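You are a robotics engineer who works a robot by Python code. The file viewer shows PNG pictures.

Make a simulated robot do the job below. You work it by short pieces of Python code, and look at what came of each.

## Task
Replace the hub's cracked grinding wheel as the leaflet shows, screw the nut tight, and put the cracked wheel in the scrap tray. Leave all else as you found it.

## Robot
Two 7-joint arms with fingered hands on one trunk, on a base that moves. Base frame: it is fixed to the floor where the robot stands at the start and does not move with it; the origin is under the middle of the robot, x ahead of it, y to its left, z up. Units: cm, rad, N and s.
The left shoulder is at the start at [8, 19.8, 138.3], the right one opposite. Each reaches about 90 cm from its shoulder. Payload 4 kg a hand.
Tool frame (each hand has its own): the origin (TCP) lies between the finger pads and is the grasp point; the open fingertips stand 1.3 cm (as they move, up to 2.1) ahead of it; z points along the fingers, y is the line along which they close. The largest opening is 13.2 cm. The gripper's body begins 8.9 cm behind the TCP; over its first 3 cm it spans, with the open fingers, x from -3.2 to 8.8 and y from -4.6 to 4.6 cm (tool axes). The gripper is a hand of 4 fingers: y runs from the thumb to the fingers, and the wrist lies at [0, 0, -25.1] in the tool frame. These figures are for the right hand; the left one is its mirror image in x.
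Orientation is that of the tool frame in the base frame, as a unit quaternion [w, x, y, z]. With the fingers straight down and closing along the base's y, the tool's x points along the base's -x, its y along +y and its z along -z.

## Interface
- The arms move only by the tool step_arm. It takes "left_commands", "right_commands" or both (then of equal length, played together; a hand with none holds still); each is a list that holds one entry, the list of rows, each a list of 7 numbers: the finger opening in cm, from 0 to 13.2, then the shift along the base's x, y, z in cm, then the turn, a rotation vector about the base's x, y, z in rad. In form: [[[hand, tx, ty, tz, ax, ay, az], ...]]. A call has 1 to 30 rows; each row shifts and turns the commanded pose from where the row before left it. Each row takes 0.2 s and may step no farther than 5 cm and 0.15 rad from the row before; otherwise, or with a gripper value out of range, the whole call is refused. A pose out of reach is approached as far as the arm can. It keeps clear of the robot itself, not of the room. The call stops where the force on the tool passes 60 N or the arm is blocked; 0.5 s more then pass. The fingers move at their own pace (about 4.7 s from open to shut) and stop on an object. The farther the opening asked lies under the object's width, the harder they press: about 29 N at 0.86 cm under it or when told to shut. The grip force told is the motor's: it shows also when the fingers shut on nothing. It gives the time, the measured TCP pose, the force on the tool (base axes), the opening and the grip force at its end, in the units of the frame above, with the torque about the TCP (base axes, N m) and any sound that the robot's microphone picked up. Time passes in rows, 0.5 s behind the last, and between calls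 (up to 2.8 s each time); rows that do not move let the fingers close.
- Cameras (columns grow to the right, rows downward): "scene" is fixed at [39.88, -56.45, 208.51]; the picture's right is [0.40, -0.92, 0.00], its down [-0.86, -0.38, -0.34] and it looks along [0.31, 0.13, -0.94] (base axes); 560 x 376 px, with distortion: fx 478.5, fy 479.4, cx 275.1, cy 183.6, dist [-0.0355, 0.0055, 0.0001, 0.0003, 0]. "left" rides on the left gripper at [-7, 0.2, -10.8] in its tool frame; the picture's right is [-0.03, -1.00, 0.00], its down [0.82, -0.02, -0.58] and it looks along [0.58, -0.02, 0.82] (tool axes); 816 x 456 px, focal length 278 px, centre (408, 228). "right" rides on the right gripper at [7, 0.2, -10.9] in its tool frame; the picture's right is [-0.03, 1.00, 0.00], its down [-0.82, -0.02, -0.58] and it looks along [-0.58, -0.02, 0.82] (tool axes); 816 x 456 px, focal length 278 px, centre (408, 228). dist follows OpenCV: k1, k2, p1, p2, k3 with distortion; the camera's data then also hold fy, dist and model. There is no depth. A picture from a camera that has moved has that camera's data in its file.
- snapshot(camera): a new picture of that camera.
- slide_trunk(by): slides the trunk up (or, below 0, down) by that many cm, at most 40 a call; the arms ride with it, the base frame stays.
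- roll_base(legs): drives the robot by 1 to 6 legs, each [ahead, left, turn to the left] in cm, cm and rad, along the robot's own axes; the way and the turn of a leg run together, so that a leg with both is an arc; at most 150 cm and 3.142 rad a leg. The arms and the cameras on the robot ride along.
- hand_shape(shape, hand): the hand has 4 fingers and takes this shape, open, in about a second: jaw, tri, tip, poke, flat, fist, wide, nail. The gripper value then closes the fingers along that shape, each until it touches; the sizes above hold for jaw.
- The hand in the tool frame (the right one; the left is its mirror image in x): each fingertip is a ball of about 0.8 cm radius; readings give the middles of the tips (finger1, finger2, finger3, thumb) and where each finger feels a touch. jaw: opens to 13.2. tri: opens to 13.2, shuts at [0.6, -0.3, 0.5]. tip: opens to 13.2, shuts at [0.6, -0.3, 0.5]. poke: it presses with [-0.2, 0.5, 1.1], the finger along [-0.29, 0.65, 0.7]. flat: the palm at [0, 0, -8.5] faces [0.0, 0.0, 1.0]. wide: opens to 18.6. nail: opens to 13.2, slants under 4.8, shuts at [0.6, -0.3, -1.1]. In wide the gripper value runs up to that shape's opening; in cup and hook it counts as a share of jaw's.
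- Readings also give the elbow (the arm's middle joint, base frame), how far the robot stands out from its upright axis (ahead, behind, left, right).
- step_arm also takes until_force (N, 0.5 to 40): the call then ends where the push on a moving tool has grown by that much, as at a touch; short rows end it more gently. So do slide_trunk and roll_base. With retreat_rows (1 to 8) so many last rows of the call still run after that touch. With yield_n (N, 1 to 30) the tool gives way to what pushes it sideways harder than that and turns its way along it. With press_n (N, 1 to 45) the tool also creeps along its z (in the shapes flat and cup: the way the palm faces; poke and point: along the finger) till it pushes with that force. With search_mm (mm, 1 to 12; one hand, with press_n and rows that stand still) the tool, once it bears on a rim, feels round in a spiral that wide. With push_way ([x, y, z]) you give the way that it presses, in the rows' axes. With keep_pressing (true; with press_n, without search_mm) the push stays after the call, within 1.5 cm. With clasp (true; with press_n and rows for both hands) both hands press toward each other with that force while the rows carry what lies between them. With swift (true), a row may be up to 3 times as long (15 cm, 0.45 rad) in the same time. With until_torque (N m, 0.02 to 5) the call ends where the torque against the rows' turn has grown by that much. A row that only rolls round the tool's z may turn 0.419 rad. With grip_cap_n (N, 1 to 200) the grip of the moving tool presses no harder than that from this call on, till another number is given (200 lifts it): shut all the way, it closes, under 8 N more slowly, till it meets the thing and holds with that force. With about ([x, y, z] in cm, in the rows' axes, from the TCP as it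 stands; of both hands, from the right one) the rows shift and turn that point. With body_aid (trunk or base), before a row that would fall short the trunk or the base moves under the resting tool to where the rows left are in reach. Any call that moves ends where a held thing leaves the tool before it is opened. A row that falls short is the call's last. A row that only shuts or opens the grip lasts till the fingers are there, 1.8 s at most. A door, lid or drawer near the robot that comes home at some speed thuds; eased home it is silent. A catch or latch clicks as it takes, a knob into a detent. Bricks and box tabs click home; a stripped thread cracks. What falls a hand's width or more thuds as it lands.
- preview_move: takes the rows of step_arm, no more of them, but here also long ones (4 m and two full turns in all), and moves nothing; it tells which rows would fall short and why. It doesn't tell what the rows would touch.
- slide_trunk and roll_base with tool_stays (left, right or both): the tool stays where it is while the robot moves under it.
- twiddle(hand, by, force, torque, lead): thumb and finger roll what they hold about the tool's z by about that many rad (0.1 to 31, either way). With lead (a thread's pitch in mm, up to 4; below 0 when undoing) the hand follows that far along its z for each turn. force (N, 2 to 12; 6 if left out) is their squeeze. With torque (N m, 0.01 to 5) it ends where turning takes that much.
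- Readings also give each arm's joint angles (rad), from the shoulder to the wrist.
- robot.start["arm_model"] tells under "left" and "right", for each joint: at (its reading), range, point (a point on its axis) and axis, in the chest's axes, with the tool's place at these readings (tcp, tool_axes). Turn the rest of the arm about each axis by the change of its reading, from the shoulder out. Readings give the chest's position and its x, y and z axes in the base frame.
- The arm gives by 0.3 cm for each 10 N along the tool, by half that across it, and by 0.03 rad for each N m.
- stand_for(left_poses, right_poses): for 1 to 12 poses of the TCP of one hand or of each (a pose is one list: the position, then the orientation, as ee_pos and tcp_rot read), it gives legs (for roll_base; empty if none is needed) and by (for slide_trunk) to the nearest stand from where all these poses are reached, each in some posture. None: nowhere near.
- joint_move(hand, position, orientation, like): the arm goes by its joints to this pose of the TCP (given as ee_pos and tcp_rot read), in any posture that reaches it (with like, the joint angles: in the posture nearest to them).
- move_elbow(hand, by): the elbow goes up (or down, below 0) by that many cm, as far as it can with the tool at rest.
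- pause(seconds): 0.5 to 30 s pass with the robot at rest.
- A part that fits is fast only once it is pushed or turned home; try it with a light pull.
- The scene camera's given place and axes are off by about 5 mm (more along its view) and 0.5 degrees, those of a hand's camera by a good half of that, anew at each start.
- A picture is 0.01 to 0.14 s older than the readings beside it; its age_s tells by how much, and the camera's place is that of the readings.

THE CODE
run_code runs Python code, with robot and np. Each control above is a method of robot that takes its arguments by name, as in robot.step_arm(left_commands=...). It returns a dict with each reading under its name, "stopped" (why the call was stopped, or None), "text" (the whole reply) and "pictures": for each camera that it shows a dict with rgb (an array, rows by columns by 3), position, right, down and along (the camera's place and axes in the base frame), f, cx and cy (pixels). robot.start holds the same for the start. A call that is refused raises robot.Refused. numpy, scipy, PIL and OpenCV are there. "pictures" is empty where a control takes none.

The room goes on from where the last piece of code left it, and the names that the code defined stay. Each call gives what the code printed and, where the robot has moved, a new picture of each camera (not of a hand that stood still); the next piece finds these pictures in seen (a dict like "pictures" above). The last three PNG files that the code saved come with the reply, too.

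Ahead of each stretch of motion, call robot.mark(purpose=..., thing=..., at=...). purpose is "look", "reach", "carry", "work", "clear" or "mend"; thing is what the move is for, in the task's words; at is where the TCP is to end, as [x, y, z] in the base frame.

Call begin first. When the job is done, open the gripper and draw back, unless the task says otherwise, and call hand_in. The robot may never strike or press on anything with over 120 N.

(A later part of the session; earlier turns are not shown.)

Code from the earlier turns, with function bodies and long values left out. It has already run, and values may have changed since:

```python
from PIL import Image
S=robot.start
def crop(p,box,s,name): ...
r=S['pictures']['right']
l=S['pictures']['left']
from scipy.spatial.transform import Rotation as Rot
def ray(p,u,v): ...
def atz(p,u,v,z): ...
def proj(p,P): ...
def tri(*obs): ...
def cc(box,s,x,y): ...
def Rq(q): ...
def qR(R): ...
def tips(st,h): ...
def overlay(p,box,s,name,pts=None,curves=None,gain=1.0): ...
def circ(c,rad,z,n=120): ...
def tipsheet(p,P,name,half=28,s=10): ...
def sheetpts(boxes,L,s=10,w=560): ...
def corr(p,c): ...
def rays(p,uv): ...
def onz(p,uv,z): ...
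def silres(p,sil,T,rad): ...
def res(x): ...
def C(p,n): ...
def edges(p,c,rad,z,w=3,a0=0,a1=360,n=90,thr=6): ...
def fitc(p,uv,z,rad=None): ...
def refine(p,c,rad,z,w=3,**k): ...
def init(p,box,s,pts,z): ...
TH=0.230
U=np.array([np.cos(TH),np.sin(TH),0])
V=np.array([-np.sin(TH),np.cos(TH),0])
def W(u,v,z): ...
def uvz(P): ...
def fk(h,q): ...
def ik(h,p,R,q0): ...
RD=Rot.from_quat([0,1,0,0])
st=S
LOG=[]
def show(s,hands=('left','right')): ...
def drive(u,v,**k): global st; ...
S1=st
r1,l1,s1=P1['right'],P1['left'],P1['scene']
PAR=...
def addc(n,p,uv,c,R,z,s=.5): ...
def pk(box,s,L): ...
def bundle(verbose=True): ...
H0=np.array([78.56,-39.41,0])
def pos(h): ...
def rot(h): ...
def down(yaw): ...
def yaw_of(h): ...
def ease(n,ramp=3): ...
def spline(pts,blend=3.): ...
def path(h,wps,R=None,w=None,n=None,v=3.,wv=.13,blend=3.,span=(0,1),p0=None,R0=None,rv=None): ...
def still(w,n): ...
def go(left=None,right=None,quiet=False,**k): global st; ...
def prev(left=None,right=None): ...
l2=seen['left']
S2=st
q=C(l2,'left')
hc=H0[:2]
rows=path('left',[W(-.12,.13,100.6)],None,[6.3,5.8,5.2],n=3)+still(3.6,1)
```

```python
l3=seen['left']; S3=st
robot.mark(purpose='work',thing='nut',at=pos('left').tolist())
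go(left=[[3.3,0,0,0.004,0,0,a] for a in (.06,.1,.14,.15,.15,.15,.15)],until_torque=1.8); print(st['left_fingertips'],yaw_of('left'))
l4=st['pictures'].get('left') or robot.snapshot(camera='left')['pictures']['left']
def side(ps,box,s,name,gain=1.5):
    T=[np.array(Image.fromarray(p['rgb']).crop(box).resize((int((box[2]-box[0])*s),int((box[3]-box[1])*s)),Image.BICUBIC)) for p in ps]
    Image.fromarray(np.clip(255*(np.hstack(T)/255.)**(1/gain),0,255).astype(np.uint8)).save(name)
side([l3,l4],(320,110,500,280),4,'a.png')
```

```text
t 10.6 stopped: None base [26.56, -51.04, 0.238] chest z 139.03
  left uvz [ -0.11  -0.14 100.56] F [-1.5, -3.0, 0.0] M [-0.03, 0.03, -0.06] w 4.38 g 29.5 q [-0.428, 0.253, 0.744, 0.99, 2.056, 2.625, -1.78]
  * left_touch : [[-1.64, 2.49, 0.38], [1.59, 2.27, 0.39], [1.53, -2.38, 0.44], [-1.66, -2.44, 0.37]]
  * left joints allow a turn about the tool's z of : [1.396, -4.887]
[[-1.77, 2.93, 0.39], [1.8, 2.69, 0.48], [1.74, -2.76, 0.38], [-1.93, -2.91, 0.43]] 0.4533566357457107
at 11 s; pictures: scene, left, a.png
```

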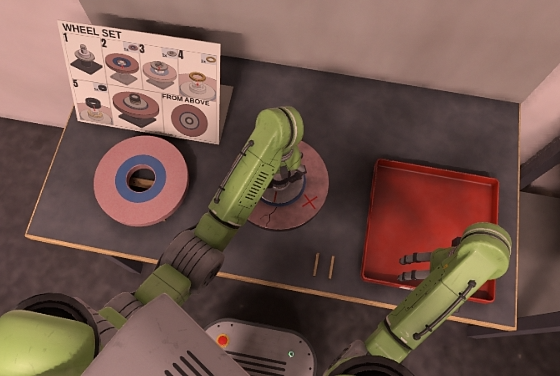

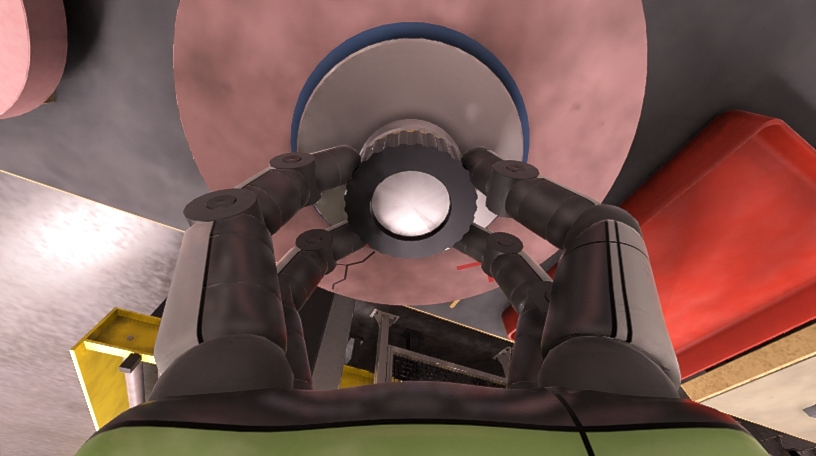

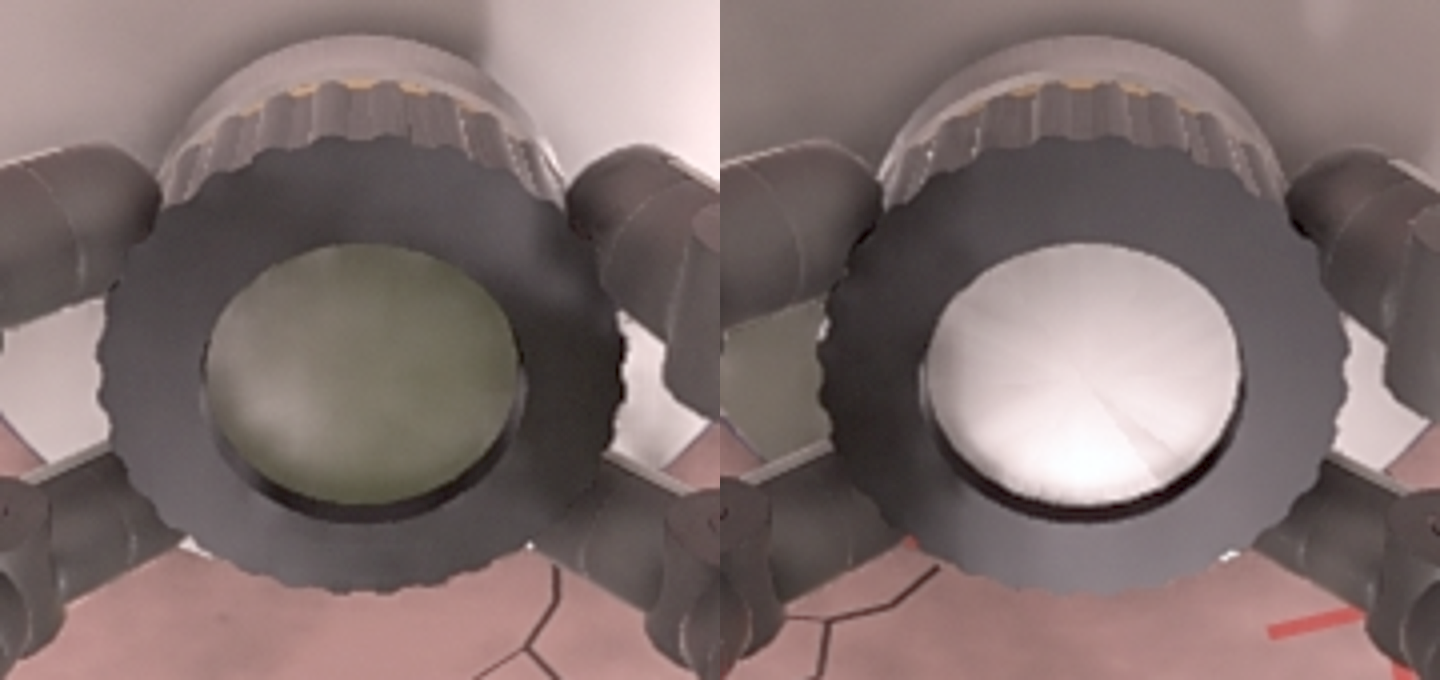

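```python
def spin(w,ang,dz=0.,m=.38,ramp=2):
    n=int(np.ceil(abs(ang)/m))+ramp-1; n=max(n,2); e=np.diff(ease(n,ramp))
    return [[float(w),0,0,float(dz*k),0,0,float(ang*k)] for k in e]
TURN=0.9-0.07
go(left=spin(3.3,4.7,.2)); TURN+=4.7; print(st.get('left_touch'),yaw_of('left'))
l5=st['pictures']['left']; side([l4,l5],(320,110,500,280),4,'a.png')
r5=robot.snapshot(camera='right')['pictures']['right']; side([r1,r5],(730,290,816,380),8,'b.png')
```

```text
t 13.8 stopped: None base [26.55, -51.03, 0.238] chest z 139.0
  left uvz [ -0.02   0.16 100.71] F [1.9, -0.2, -0.8] M [0.09, -0.07, -0.03] w 4.35 g 29.4 q [-0.424, 0.387, 0.422, 1.26, 1.829, 2.878, 2.691]
  * left_touch : [[-1.58, 2.48, 0.34], [1.62, 2.31, 0.33], [1.49, -2.33, 0.46], [-1.71, -2.5, 0.39]]
  * left joints allow a turn about the tool's z of : [6.283, -0.175]
[[-1.58, 2.48, 0.34], [1.62, 2.31, 0.33], [1.49, -2.33, 0.46], [-1.71, -2.5, 0.39]] -1.1277811479753936
Traceback (most recent call last):
  File "code16", line 7, in <module>
    l5=st['pictures']['left']; side([l4,l5],(320,110,500,280),4,'a.png')
       ~~~~~~~~~~~~~~^^^^^^^^
KeyError: 'left'
at 14 s; pictures: scene, left
```

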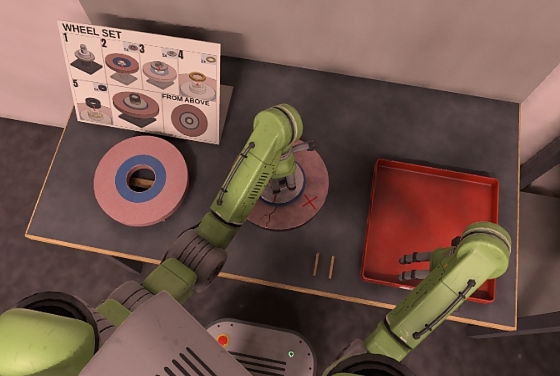

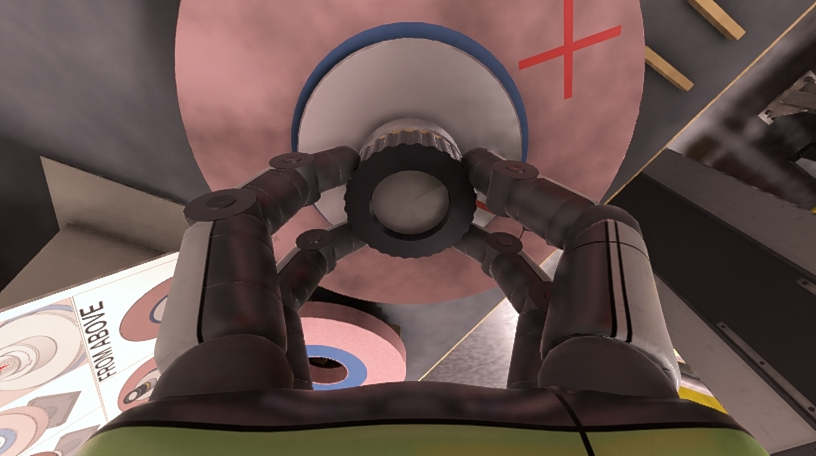

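```python
def snap(n): return robot.snapshot(camera=n)['pictures'][n]
l5=seen['left']; S5=st; side([l3,l5],(320,110,500,280),4,'a.png')
r5=snap('right'); side([r1,r5],(730,290,816,380),8,'b.png')
for p,yw in ((l3,-.45),(l4,.45),(l5,-1.13)):
    q=C(p,'left'); d=np.degrees(yw)
    for R_n,z_n,a0,a1 in [('Rb','zw',-60,60),('Rn','zn',85,275)]:
        x,e,uv=refine(q,W(-.12,.13,0),PAR[R_n],PAR[z_n],4,a0=a0+d,a1=a1+d); print(R_n,uvz([x[0],x[1],0]),x[2],e,len(uv),'cam z',q['position'][2],'dist',(q['position'][2]-PAR[z_n])*PAR[R_n]/x[2])
```

```text
Rb [-0.116  0.154  0.   ] 6.898145887015303 0.004 90 cam z 111.59185122312195 dist 15.325708175316612
Rn [-0.087  0.155  0.   ] 2.958060234650221 0.023 79 cam z 111.59185122312195 dist 10.620024540477463
Rb [-0.198 -0.035  0.   ] 6.858449053840133 0.004 90 cam z 111.5492300226826 dist 15.37226847657206
Rn [-0.196 -0.018  0.   ] 2.9321669745147148 0.027 82 cam z 111.5492300226826 dist 10.671134328371362
Rb [-0.032  0.152  0.   ] 6.900543346774649 0.003 90 cam z 111.78974948579175 dist 15.51487787934084
Rn [-0.056  0.217  0.   ] 3.000099382568827 0.03 80 cam z 111.78974948579175 dist 10.664863197343376
at 14 s; pictures: a.png, b.png
```

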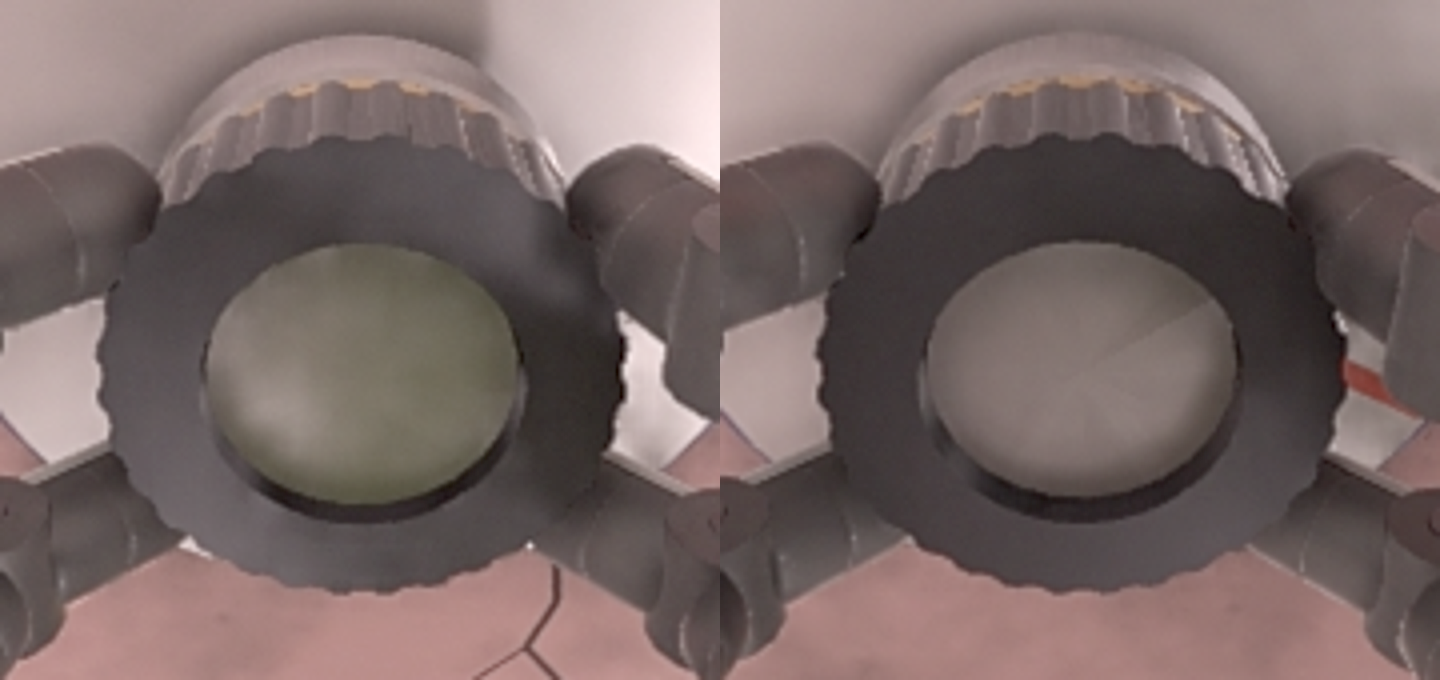

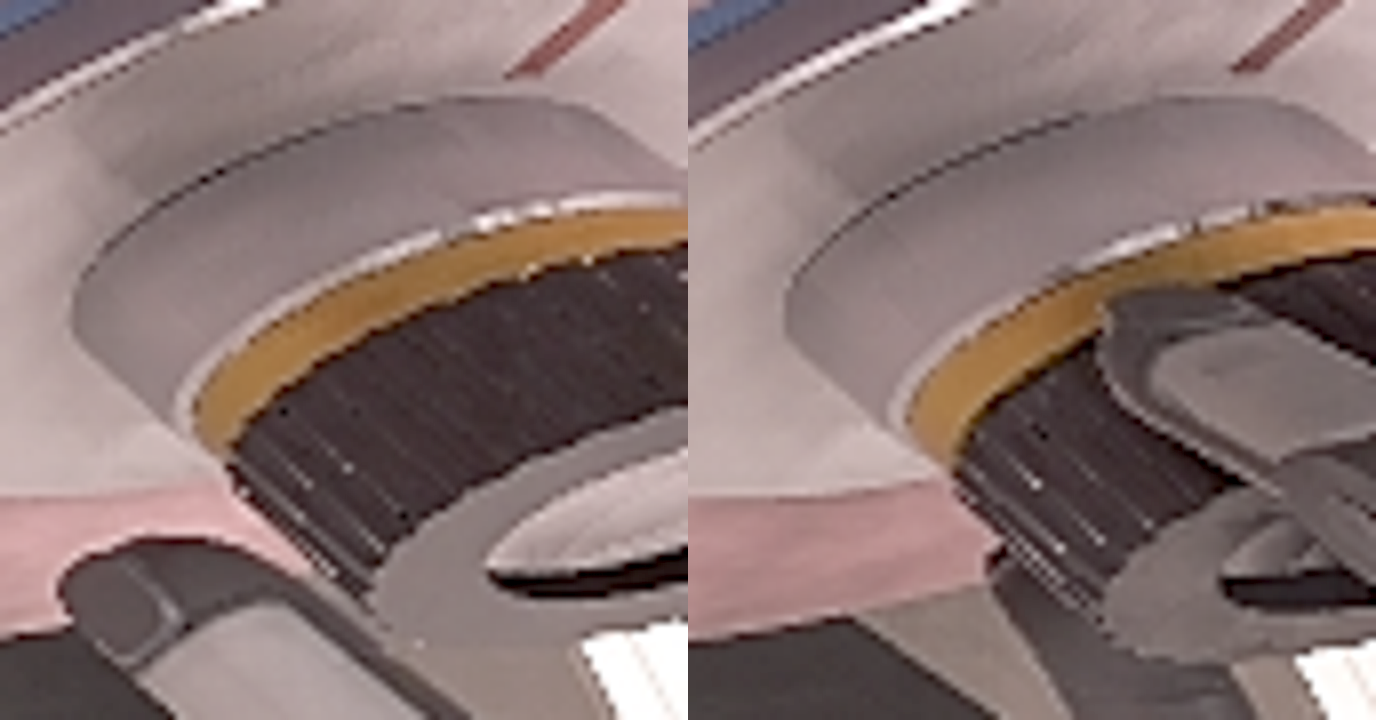

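```python
def stroke_off(back=0.):
    global TURN
    go(left=still(6.2,1)+spin(6.2,-5.6,-back,m=.41)+still(3.4,1),quiet=True)
    if st['stopped']: show(st); return
    go(left=spin(3.4,5.6,.34,m=.41)+still(3.4,2)); TURN+=5.6
    q=C(snap('left'),'left'); d=np.degrees(yaw_of('left')); o=[]
    for R_n,z_n,a0,a1,dz in [('Rb','zw',-60,60,0),('Rn','zn',85,275,TURN*.2/6.283)]:
        x,e,uv=refine(q,pos('left'),PAR[R_n],PAR[z_n]+dz,4,a0=a0+d,a1=a1+d); o.append((q['position'][2]-PAR[z_n]-dz)*PAR[R_n]/x[2])
    print('turn',TURN,'dist wheel, nut',np.array(o),'rise',o[0]-o[1]-4.70)
stroke_off()
```

```text
t 23.9 stopped: None base [26.55, -51.03, 0.238] chest z 139.36
  left uvz [ -0.02   0.05 100.94] F [-0.7, 0.2, -7.3] M [0.01, -0.06, -0.06] w 4.35 g 28.4 q [-0.428, 0.38, 0.443, 1.239, 1.827, 2.875, 2.69]
  * left_mean force : [0.34, -0.16, -6.88]
  * left_touch : [[-1.56, 2.54, 0.39], [1.59, 2.42, 0.36], [1.67, -2.27, 0.39], [-1.79, -2.37, 0.44]]
  * right_mean force : [-0.09, -0.15, -0.03]
  * left joints allow a turn about the tool's z of : [6.283, -0.175]
turn 11.129999999999999 dist wheel, nut [15.758 10.801] rise 0.2567298475742019
at 24 s; pictures: scene, left
```

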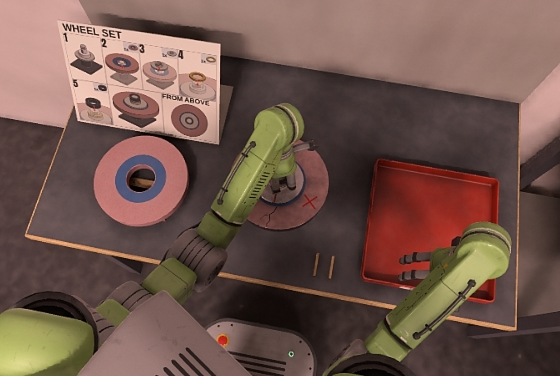

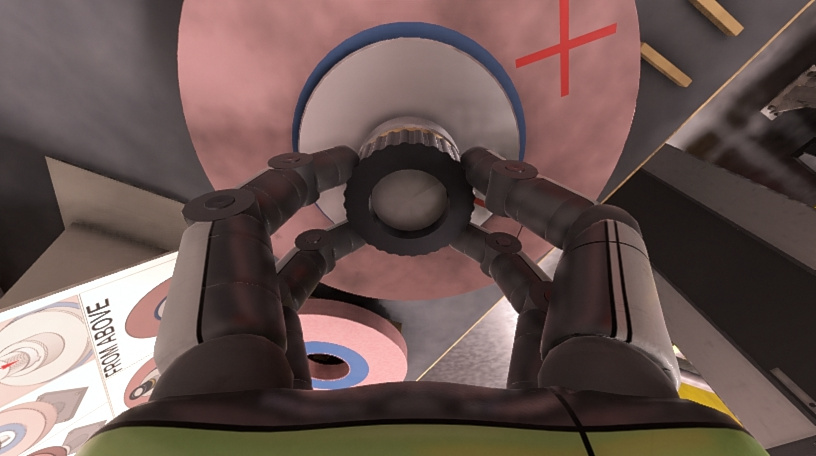

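```python
stroke_off(.27)
```

```text
t 33.4 stopped: None base [26.54, -51.03, 0.238] chest z 139.67
  left uvz [  0.03   0.04 100.96] F [-1.5, -0.2, -2.0] M [0.04, -0.04, -0.08] w 4.39 g 28.5 q [-0.424, 0.408, 0.379, 1.278, 1.831, 2.878, 2.69]
  * left_mean force : [-0.44, 0.0, -2.19]
  * left_touch : [[-1.64, 2.52, 0.41], [1.6, 2.31, 0.4], [1.65, -2.23, 0.38], [-1.73, -2.47, 0.44]]
  * right_mean force : [-0.08, 0.41, 0.17]
  * left joints allow a turn about the tool's z of : [6.283, -0.175]
turn 16.729999999999997 dist wheel, nut [15.818 10.708] rise 0.41038820101711604
at 33 s; pictures: scene
```

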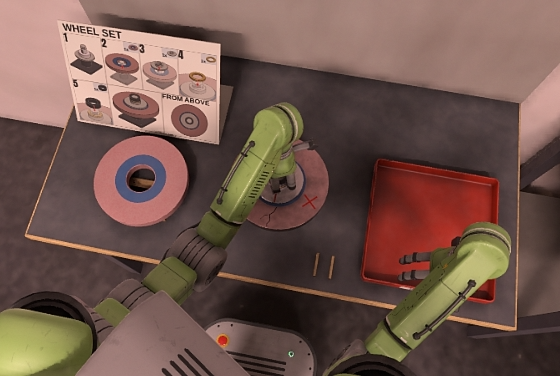

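```python
robot.mark(purpose='work',thing='nut',at=(pos('left')+[0,0,2.4]).tolist())
go(left=[[3.4,0,0,d,0,0,0] for d in (.1,.1,.1,.15,.2,.3,.45,.5,.5)],until_force=6)
```

```text
t 34.7 stopped: stopped in row 4 (left hand): the force on the tool changed by as much as was asked; the commanded pose now lies on the row's line, as far along as the tool got base [26.56, -51.03, 0.238] chest z 139.68
  left uvz [  0.03   0.04 100.96] F [-0.9, -0.1, -0.8] M [0.02, 0.05, -0.03] w 4.39 g 29.5 q [-0.424, 0.394, 0.405, 1.26, 1.854, 2.854, 2.71]
  * left_touch : [[-1.63, 2.49, 0.48], [1.68, 2.3, 0.39], [1.63, -2.28, 0.35], [-1.7, -2.55, 0.41]]
  * left joints allow a turn about the tool's z of : [6.283, -0.175]
  * stopped in row 4 (left hand) : the force on the tool changed by as much as was asked; the commanded pose now lies on the row's line, as far along as the tool got
at 35 s; pictures: scene
```

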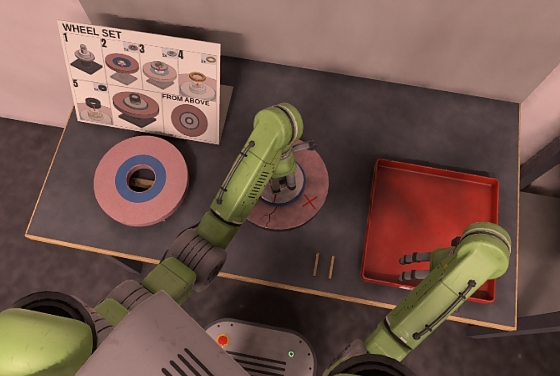

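```python
robot.mark(purpose='work',thing='nut',at=pos('left').tolist())
stroke_off(0.)
```

```text
t 44.0 stopped: None base [26.55, -51.03, 0.238] chest z 140.13
  left uvz [ -0.12   0.12 101.06] F [-1.4, 0.4, -1.5] M [0.07, -0.07, -0.01] w 4.39 g 29.2 q [-0.426, 0.426, 0.328, 1.312, 1.826, 2.876, 2.69]
  * left_mean force : [-0.02, 0.04, -2.0]
  * left_touch : [[-1.59, 2.46, 0.48], [1.6, 2.35, 0.41], [1.66, -2.42, 0.44], [-1.57, -2.45, 0.39]]
  * right_mean force : [0.11, 0.0, -0.15]
  * left joints allow a turn about the tool's z of : [6.283, -0.175]
turn 22.33 dist wheel, nut [15.908 10.708] rise 0.5001731608727082
at 44 s; pictures: scene
```

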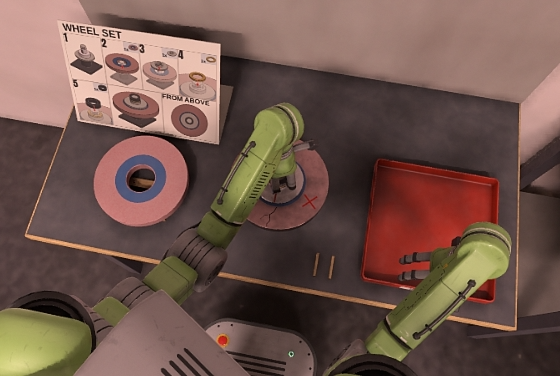

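```python
def nut_rise(guess):
    q=C(snap('left'),'left'); d=np.degrees(yaw_of('left')); o=[]
    for R_n,z_n,a0,a1,dz in [('Rb','zw',-60,60,0),('Rn','zn',85,275,guess)]:
        x,e,uv=refine(q,pos('left'),PAR[R_n],PAR[z_n]+dz,4,a0=a0+d,a1=a1+d); o.append((q['position'][2]-PAR[z_n]-dz)*PAR[R_n]/x[2])
    print('turn',TURN,'dist wheel, nut',np.array(o),'rise',o[0]-o[1]-4.70)
def stroke_off(back=0.,up=.34):
    global TURN
    go(left=still(6.2,1)+spin(6.2,-5.6,-back,m=.41)+still(3.4,1))
    if st['stopped']: return
    go(left=spin(3.4,5.6,up,m=.41)+still(3.4,2)); TURN+=5.6
    nut_rise(TURN*.15/6.283)
stroke_off(0,.4)
```

```text
t 49.7 stopped: None base [26.55, -51.03, 0.238] chest z 140.11
  left uvz [ -0.05   0.06 101.19] F [-1.4, -3.0, 0.6] M [0.02, -0.01, -0.04] w 4.38 g 28.8 q [-0.422, 0.112, 1.253, 0.419, 2.347, 2.232, -2.398]
  * left_touch : [[-1.64, 2.53, 0.43], [1.46, 2.47, 0.42], [1.63, -2.32, 0.29], [-1.7, -2.45, 0.34]]
  * left joints allow a turn about the tool's z of : [0.698, -5.76]
t 53.6 stopped: None base [26.55, -51.03, 0.238] chest z 140.51
  left uvz [ -0.03   0.19 101.4 ] F [1.2, -0.4, -5.6] M [0.06, -0.05, -0.04] w 4.39 g 29.0 q [-0.426, 0.356, 0.476, 1.204, 1.92, 2.777, 2.779]
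  * left_mean force : [1.6, -1.21, -5.76]
  * left_touch : [[-1.64, 2.59, 0.41], [1.52, 2.33, 0.33], [1.58, -2.28, 0.35], [-1.68, -2.5, 0.38]]
  * right_mean force : [-0.02, -0.11, -0.03]
  * left joints allow a turn about the tool's z of : [6.283, -0.175]
turn 27.93 dist wheel, nut [16.174 10.804] rise 0.6706791126845326
at 54 s; pictures: scene
```

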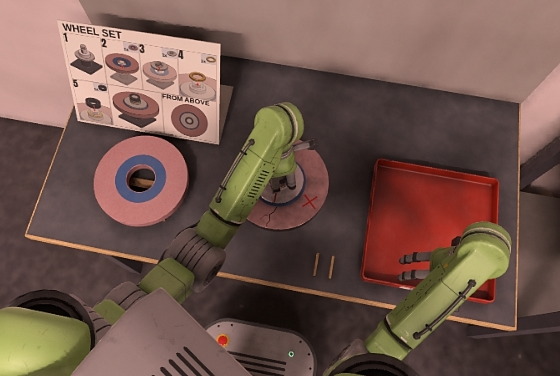

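```python
stroke_off(.25,.4)
```

```text
t 59.5 stopped: None base [26.56, -51.03, 0.238] chest z 140.46
  left uvz [ -0.11   0.02 101.42] F [-1.2, 0.2, -0.7] M [0.0, 0.0, -0.04] w 4.39 g 29.6 q [-0.426, 0.115, 1.304, 0.326, 2.375, 2.18, -2.365]
  * left_touch : [[-1.62, 2.45, 0.43], [1.62, 2.28, 0.44], [1.57, -2.34, 0.48], [-1.67, -2.51, 0.42]]
  * left joints allow a turn about the tool's z of : [0.698, -5.76]
t 63.4 stopped: None base [26.56, -51.03, 0.238] chest z 140.54
  left uvz [ -0.07   0.14 101.81] F [0.2, -0.4, -2.3] M [0.02, -0.04, 0.02] w 4.35 g 28.7 q [-0.424, 0.368, 0.471, 1.204, 1.89, 2.812, 2.751]
  * left_mean force : [0.06, 0.11, -2.3]
  * left_touch : [[-1.58, 2.57, 0.42], [1.55, 2.3, 0.43], [1.46, -2.39, 0.44], [-1.69, -2.51, 0.44]]
  * right_mean force : [0.07, -0.11, 0.0]
  * left joints allow a turn about the tool's z of : [6.283, -0.175]
turn 33.53 dist wheel, nut [16.638 10.833] rise 1.104801033898883
at 63 s; pictures: scene, left
```

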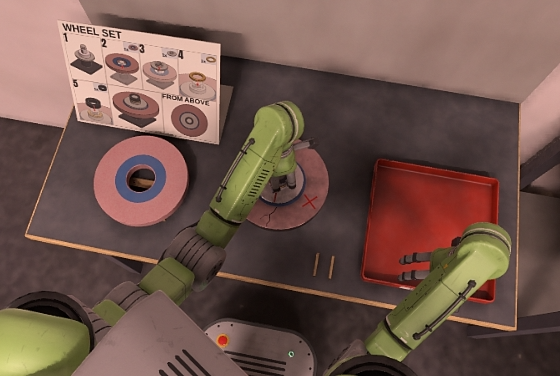

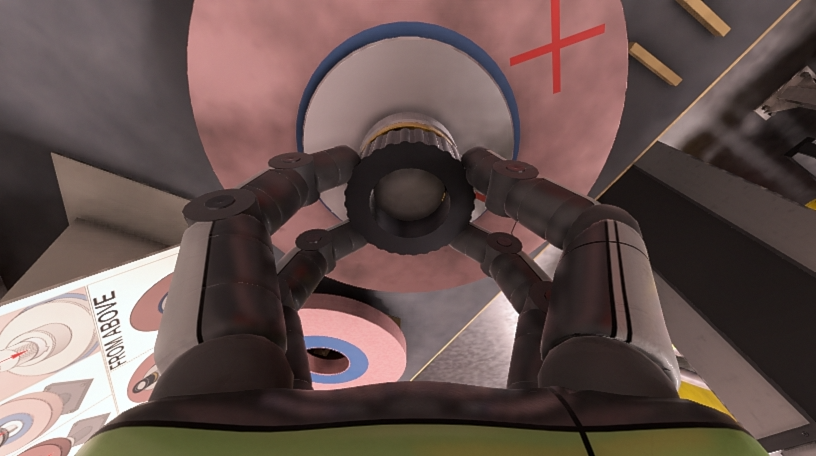

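```python
l_nutoff=seen['left']; S_nutoff=st
NUT=(-19,5)
rows=path('left',[W(-.07,.14,105),W(NUT[0],NUT[1],104),W(*NUT,88)],down(np.pi),3.4,n=24,span=(.08,.85),blend=4)
rows[:0]=[]
o=prev(left=rows); print(np.abs(np.array(rows)).max(0))
```

```text
every row is in reach
left fingertips at the last pose, as now bent (base frame): [[57.8, -42.1, 87.6], [61.3, -41.1, 87.6], [60.1, -35.9, 87.6], [56.4, -36.5, 87.6]]
[3.4   1.652 0.035 1.654 0.    0.    0.119]
at 63 s; pictures: scene
```

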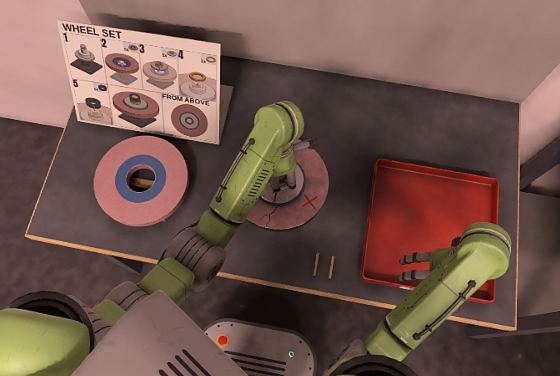

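```python
robot.mark(purpose='carry',thing='nut',at=W(*NUT,86.5).tolist())
go(left=rows)
if not st['stopped']:
    go(left=[[3.4,0,0,-d,0,0,0] for d in (.4,.3,.2,.2,.15,.15,.15,.15,.15,.15,.15,.15)],until_force=4); print(st.get('left_touch'))
```

```text
t 69.4 stopped: None base [26.56, -51.03, 0.238] chest z 140.56
  left uvz [-19.12   4.96  87.99] F [0.0, -0.1, -1.8] M [0.0, -0.01, 0.03] w 4.29 g 29.4 q [-0.524, -0.602, 0.981, 1.335, 2.421, 2.124, 1.356]
  * left_touch : [[-1.57, 2.59, 0.49], [1.42, 2.31, 1.22], [1.44, -2.19, 1.24], [-1.7, -2.61, 0.55]]
  * left joints allow a turn about the tool's z of : [4.538, -1.745]
t 70.4 stopped: stopped in row 2 (left hand): the force on the tool changed by as much as was asked; the commanded pose now lies on the row's line, as far along as the tool got base [26.56, -51.03, 0.238] chest z 140.56
  left uvz [-18.97   4.84  87.88] F [-0.5, -1.0, -2.5] M [-0.01, -0.02, 0.03] w 4.29 g 28.7 q [-0.524, -0.599, 0.974, 1.335, 2.424, 2.117, 1.36]
  * left_touch : [[-1.58, 2.5, 0.59], [1.38, 2.31, 1.27], [1.49, -2.18, 1.2], [-1.76, -2.58, 0.47]]
  * left joints allow a turn about the tool's z of : [4.538, -1.745]
  * stopped in row 2 (left hand) : the force on the tool changed by as much as was asked; the commanded pose now lies on the row's line, as far along as the tool got
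[[-1.58, 2.5, 0.59], [1.38, 2.31, 1.27], [1.49, -2.18, 1.2], [-1.76, -2.58, 0.47]]
at 70 s; pictures: scene, left
```

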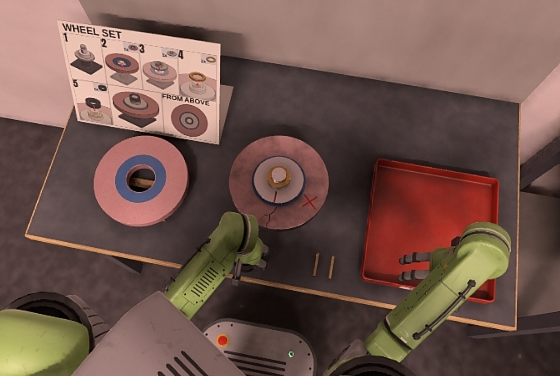

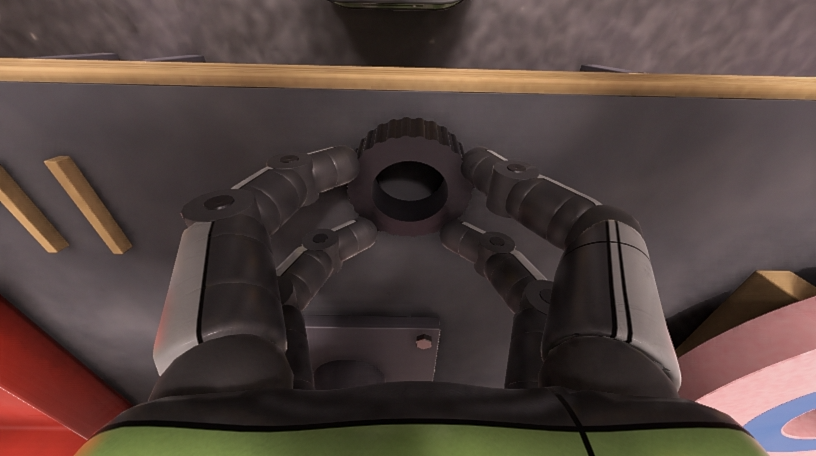

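```python
l6=seen['left']; s6=seen['scene']; r6=snap('right')
overlay(C(l6,'left'),(320,90,500,270),6,'a.png',gain=2)
overlay(r6,(660,240,816,400),7,'b.png',gain=1.3)
overlay(s6,(240,140,320,220),12,'c.png',gain=1.2)
print(st['left_fingertips'])
```

```text
[[-1.73, 3.01, 0.33], [1.8, 2.49, 0.36], [1.84, -2.39, 0.42], [-1.95, -2.88, 0.42]]
at 70 s; pictures: a.png, b.png, c.png
```

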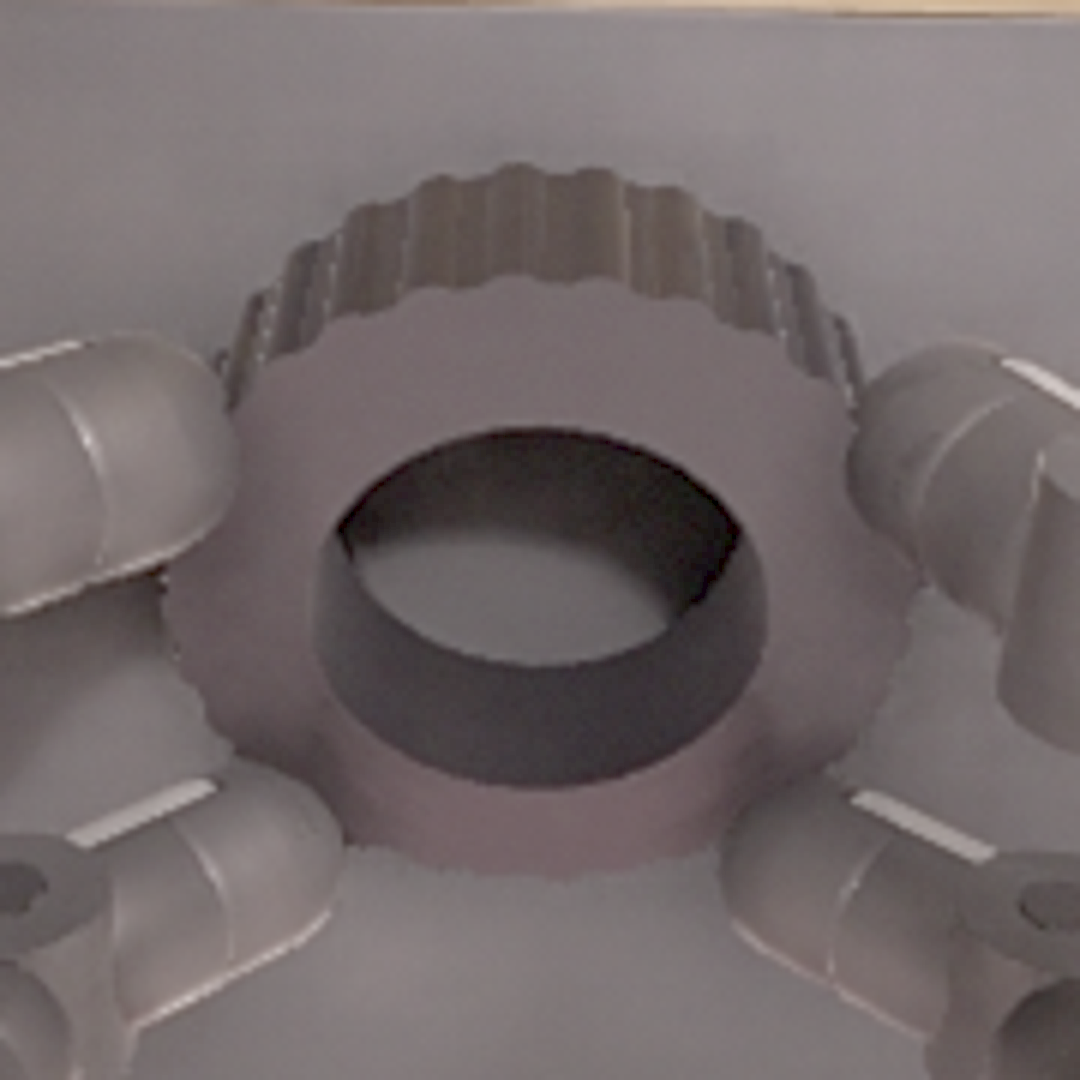

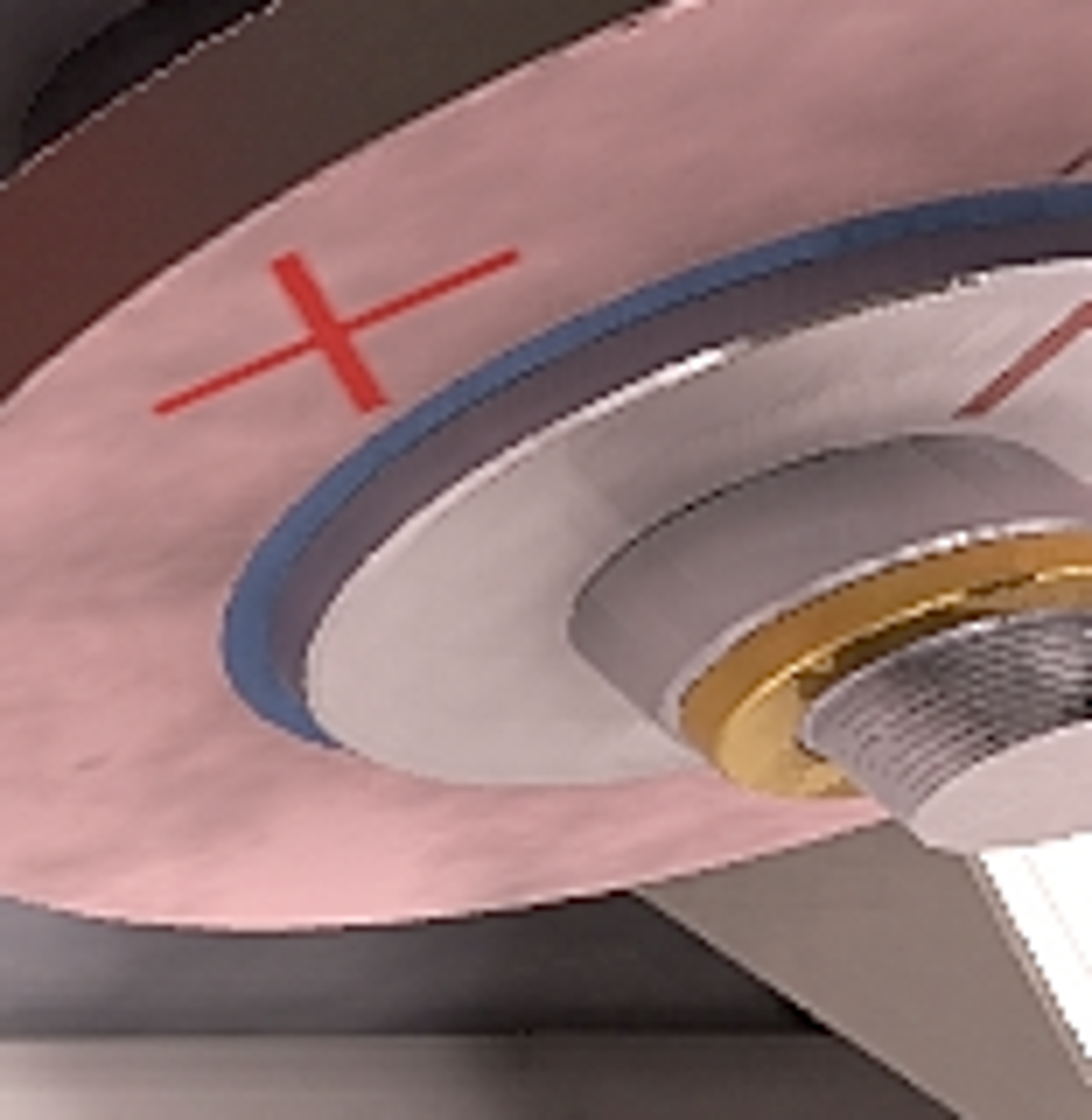

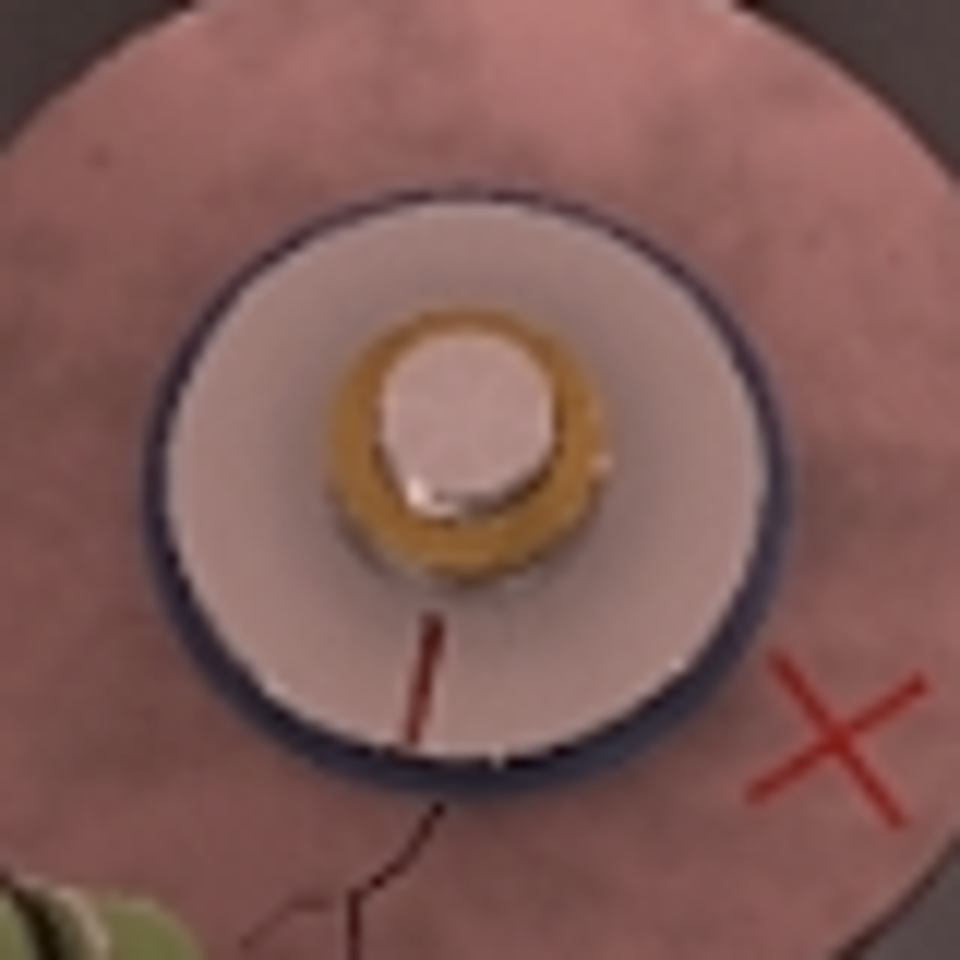

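```python
piv=W(-16.7,4.85,85.1); Rt=Rot.from_rotvec(-.22*V); tgt=piv+Rt.apply(pos('left')-piv)-[0,0,.1]
robot.mark(purpose='carry',thing='nut',at=tgt.tolist())
go(left=path('left',[tgt],Rt*rot('left'),3.4,n=6))
robot.mark(purpose='clear',thing='nut',at=tgt.tolist())
go(left=still(7,1))
```

```text
t 72.1 stopped: None base [26.56, -51.03, 0.238] chest z 140.62
  left uvz [-19.51   4.85  87.4 ] F [0.0, 0.6, 3.8] M [-0.07, 0.12, 0.0] w 4.3 g 29.3 q [-0.642, -0.716, 0.869, 1.541, 2.438, 1.84, 1.616]
  * left_touch : [[-1.7, 2.64, 0.38], [1.43, 2.33, 1.33], [1.44, -2.35, 1.15], [-1.64, -2.59, 0.46]]
  * left joints allow a turn about the tool's z of : [4.712, -1.396]
t 74.0 stopped: None base [26.56, -51.03, 0.238] chest z 140.62
  left uvz [-19.47   4.83  87.41] F [-0.3, 0.3, 0.7] M [0.01, 0.03, 0.02] w 7.08 g 0.0 q [-0.644, -0.716, 0.869, 1.541, 2.436, 1.841, 1.618]
  * left_mean force : [-0.45, -0.23, 0.31]
  * right_mean force : [-0.06, 0.05, -0.02]
  * left joints allow a turn about the tool's z of : [4.712, -1.396]
at 74 s; pictures: scene, left
```

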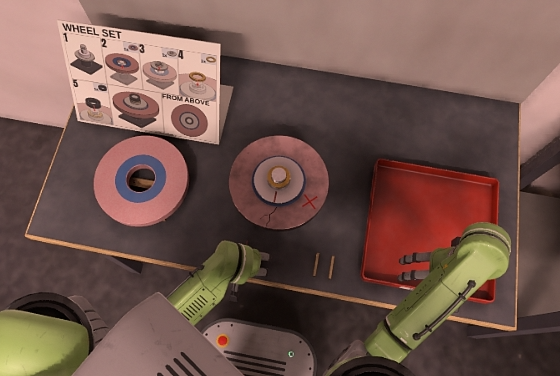

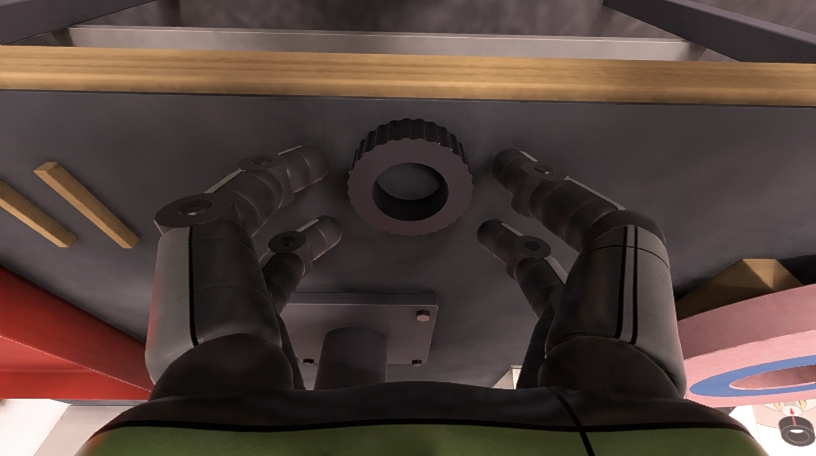

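```python
l7=seen['left']; S7=st; q=C(l7,'left')
x=fitc(q,[(373,193),(448,193),(410,162),(410,221)],86.7)[0]; x,e,uv=refine(q,x[:2],x[2],86.7,2); print('nut hole',uvz([x[0],x[1],86.7]),x[2],e)
for n,p,s in (('left',l,S),('left',l1,S1),('left',l2,S2),('left',l3,S3),('left',l7,S7),('right',r,S),('right',r1,S1)):
    Ri=Rq(s[n+'_tcp_rot']).inv(); print(n,Ri.apply(p['position']-np.array(s[n+'_ee_pos'])),Ri.apply(p['along']),Ri.apply(p['right']))
HUB=W(-.08,.08,0)
L=path('left',[W(-19.8,5,93),W(-16,17,103)],down(np.pi),7,n=17)
R=path('right',[HUB+[0,0,105],HUB+[0,0,101.5]],down(0),7,n=19,blend=2.)
prev(L,R)
robot.mark(purpose='reach',thing='washer',at=(HUB+[0,0,101.5]).tolist())
go(L,R)
```

```text
nut hole [-19.697   4.872  86.7  ] 1.7883307064894678 0.004
left [ -6.988   0.162 -10.854] [ 0.576 -0.016  0.817] [-0.026 -1.    -0.001]
left [ -7.166   0.177 -10.734] [ 0.578 -0.015  0.816] [-0.026 -1.     0.   ]
left [ -6.951   0.162 -10.786] [ 0.577 -0.017  0.817] [-0.025 -1.    -0.002]
left [ -6.941   0.258 -10.88 ] [ 0.577 -0.017  0.817] [-0.025 -1.    -0.002]
left [ -7.108   0.086 -10.758] [ 0.577 -0.015  0.816] [-0.023 -1.    -0.002]
right [  6.97   0.21 -10.98] [-0.577 -0.015  0.817] [-0.026  1.     0.   ]
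right [  6.937   0.27  -10.86 ] [-0.578 -0.015  0.816] [-0.023  1.     0.002]
every row is in reach
left fingertips at the last pose, as now bent (base frame): [[58.3, -31.0, 102.1], [61.7, -30.0, 102.2], [59.8, -21.8, 102.2], [56.2, -22.6, 102.1]]
right fingertips at the last pose, as now bent (base frame): [[74.9, -32.5, 100.9], [78.4, -31.6, 100.9], [81.7, -46.1, 100.9], [78.2, -46.9, 100.9]]
t 78.9 stopped: None base [26.56, -51.03, 0.238] chest z 139.47
  left uvz [-16.16  17.24 102.79] F [-0.4, -0.2, -0.6] M [-0.01, 0.01, -0.01] w 7.09 g 0.0 q [-0.115, -0.892, 1.578, 1.321, 2.016, 2.674, 0.555]
  right uvz [ -0.13   0.26 101.39] F [0.1, -0.3, -0.6] M [0.01, 0.0, 0.02] w 7.01 g 0.1 q [-0.4, 0.223, 0.78, 0.998, 2.016, 2.669, 0.857]
  * left joints allow a turn about the tool's z of : [3.665, -2.618]
  * right joints allow a turn about the tool's z of : [2.269, -4.189]
at 79 s; pictures: scene, right, left
```

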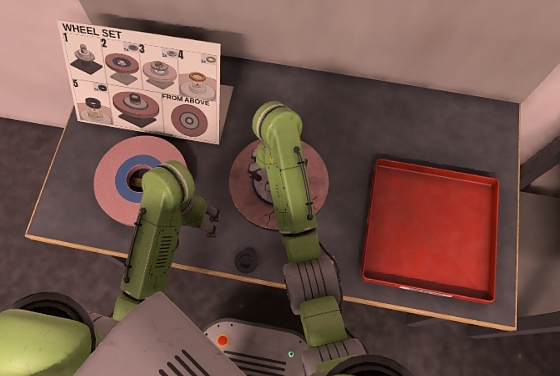

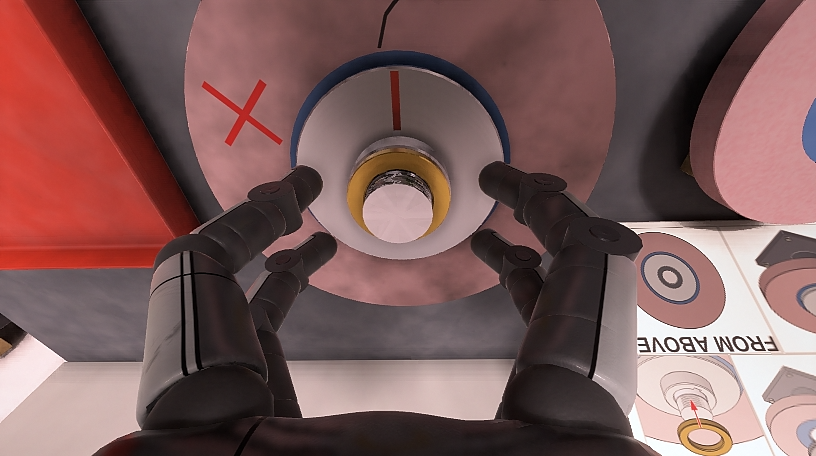

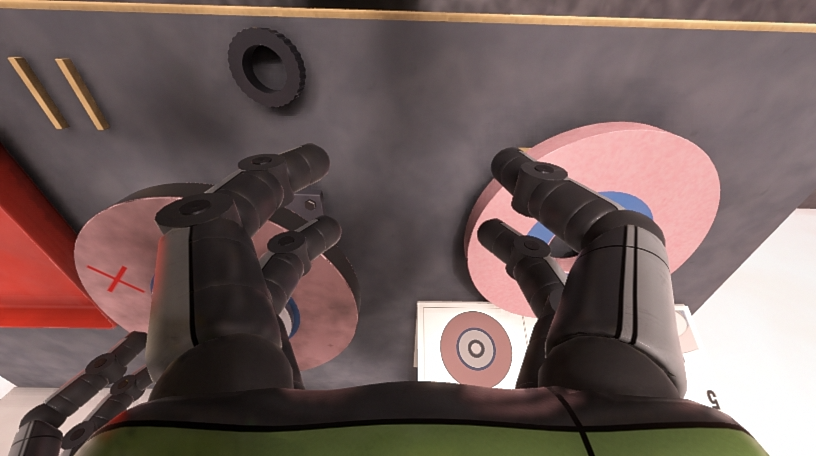

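```python
r8,l8,s8=seen['right'],seen['left'],seen['scene']; S8=st
def axes_(al,ri):
    al=np.array(al)/np.linalg.norm(al); ri=np.array(ri)-al*(al@ri); ri/=np.linalg.norm(ri); return np.array([ri,np.cross(al,ri),al]).T
CT={'left':(np.array([-7.02,.18,-10.81]),axes_([.577,-.016,.8165],[-.025,-1,-.001])),'right':(np.array([6.98,.22,-10.89]),axes_([-.577,-.015,.8165],[-.025,1,.001]))}
def ptcp(p,n):
    A=np.array([p['right'],p['down'],p['along']]).T; R=A@CT[n][1].T; return np.array(p['position'])-R@CT[n][0],Rot.from_matrix(R)
q=C(r8,'right'); print('pic tcp',uvz(ptcp(r8,'right')[0]))
cur=[]
for nm,rr,z,a0,a1 in [('wheel',12.5,96,-10,35),('wheel',12.5,96,100,135),('blot',6.8,96,130,255),('flange',6.15,96.88,115,270),('spindle',1.76,100.52,-60,100),('washer',2.7,99.15,60,130),('washer',2.7,99.15,260,320)]:
    uv=edges(q,HUB,rr,z,4,a0,a1); x,e=fitc(q,uv,z); print(nm,uvz([x[0],x[1],z]),x[2],e); cur.append(uv)
for uv,z in ((np.r_[cur[0],cur[1],edges(q,HUB,12.5,96,4,255,290)],96),(np.r_[cur[5],cur[6]],99.15)):
    x,e=fitc(q,uv,z); print(uvz([x[0],x[1],z]),x[2],e)
overlay(q,(320,110,480,270),7,'a.png',None,[circ(HUB,2.7,99.15),circ(HUB,2.7,98.6),circ(HUB,2.7,96.88),circ(HUB,1.76,100.52)],gain=1.3)
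overlay(r8,(626,216,816,456),4.5,'b.png')
```

```text
pic tcp [ -0.308   0.108 101.589]
wheel [-0.019 -0.161 96.   ] 12.657559726027156 0.012455184531785513
wheel [ 0.016 -0.182 96.   ] 12.681351953923716 0.007311026849611935
blot [ 0.072 -0.132 96.   ] 6.894449613866301 0.004110504737901088
flange [-0.047 -0.096 96.88 ] 6.190039549314165 0.01215562984128482
spindle [  0.06   -0.131 100.52 ] 1.7922208583303632 0.004904041254666813
washer [-0.199 -1.055 99.15 ] 3.757703974122897 0.007797407916132482
washer [ 1.984 -7.454 99.15 ] 5.319463612793773 0.0068962679537953875
[ 0.    -0.142 96.   ] 12.639047245772572 0.01033086057556698
[-0.031  0.108 99.15 ] 2.6267602766519316 0.039805948060362306
at 79 s; pictures: a.png, b.png
```

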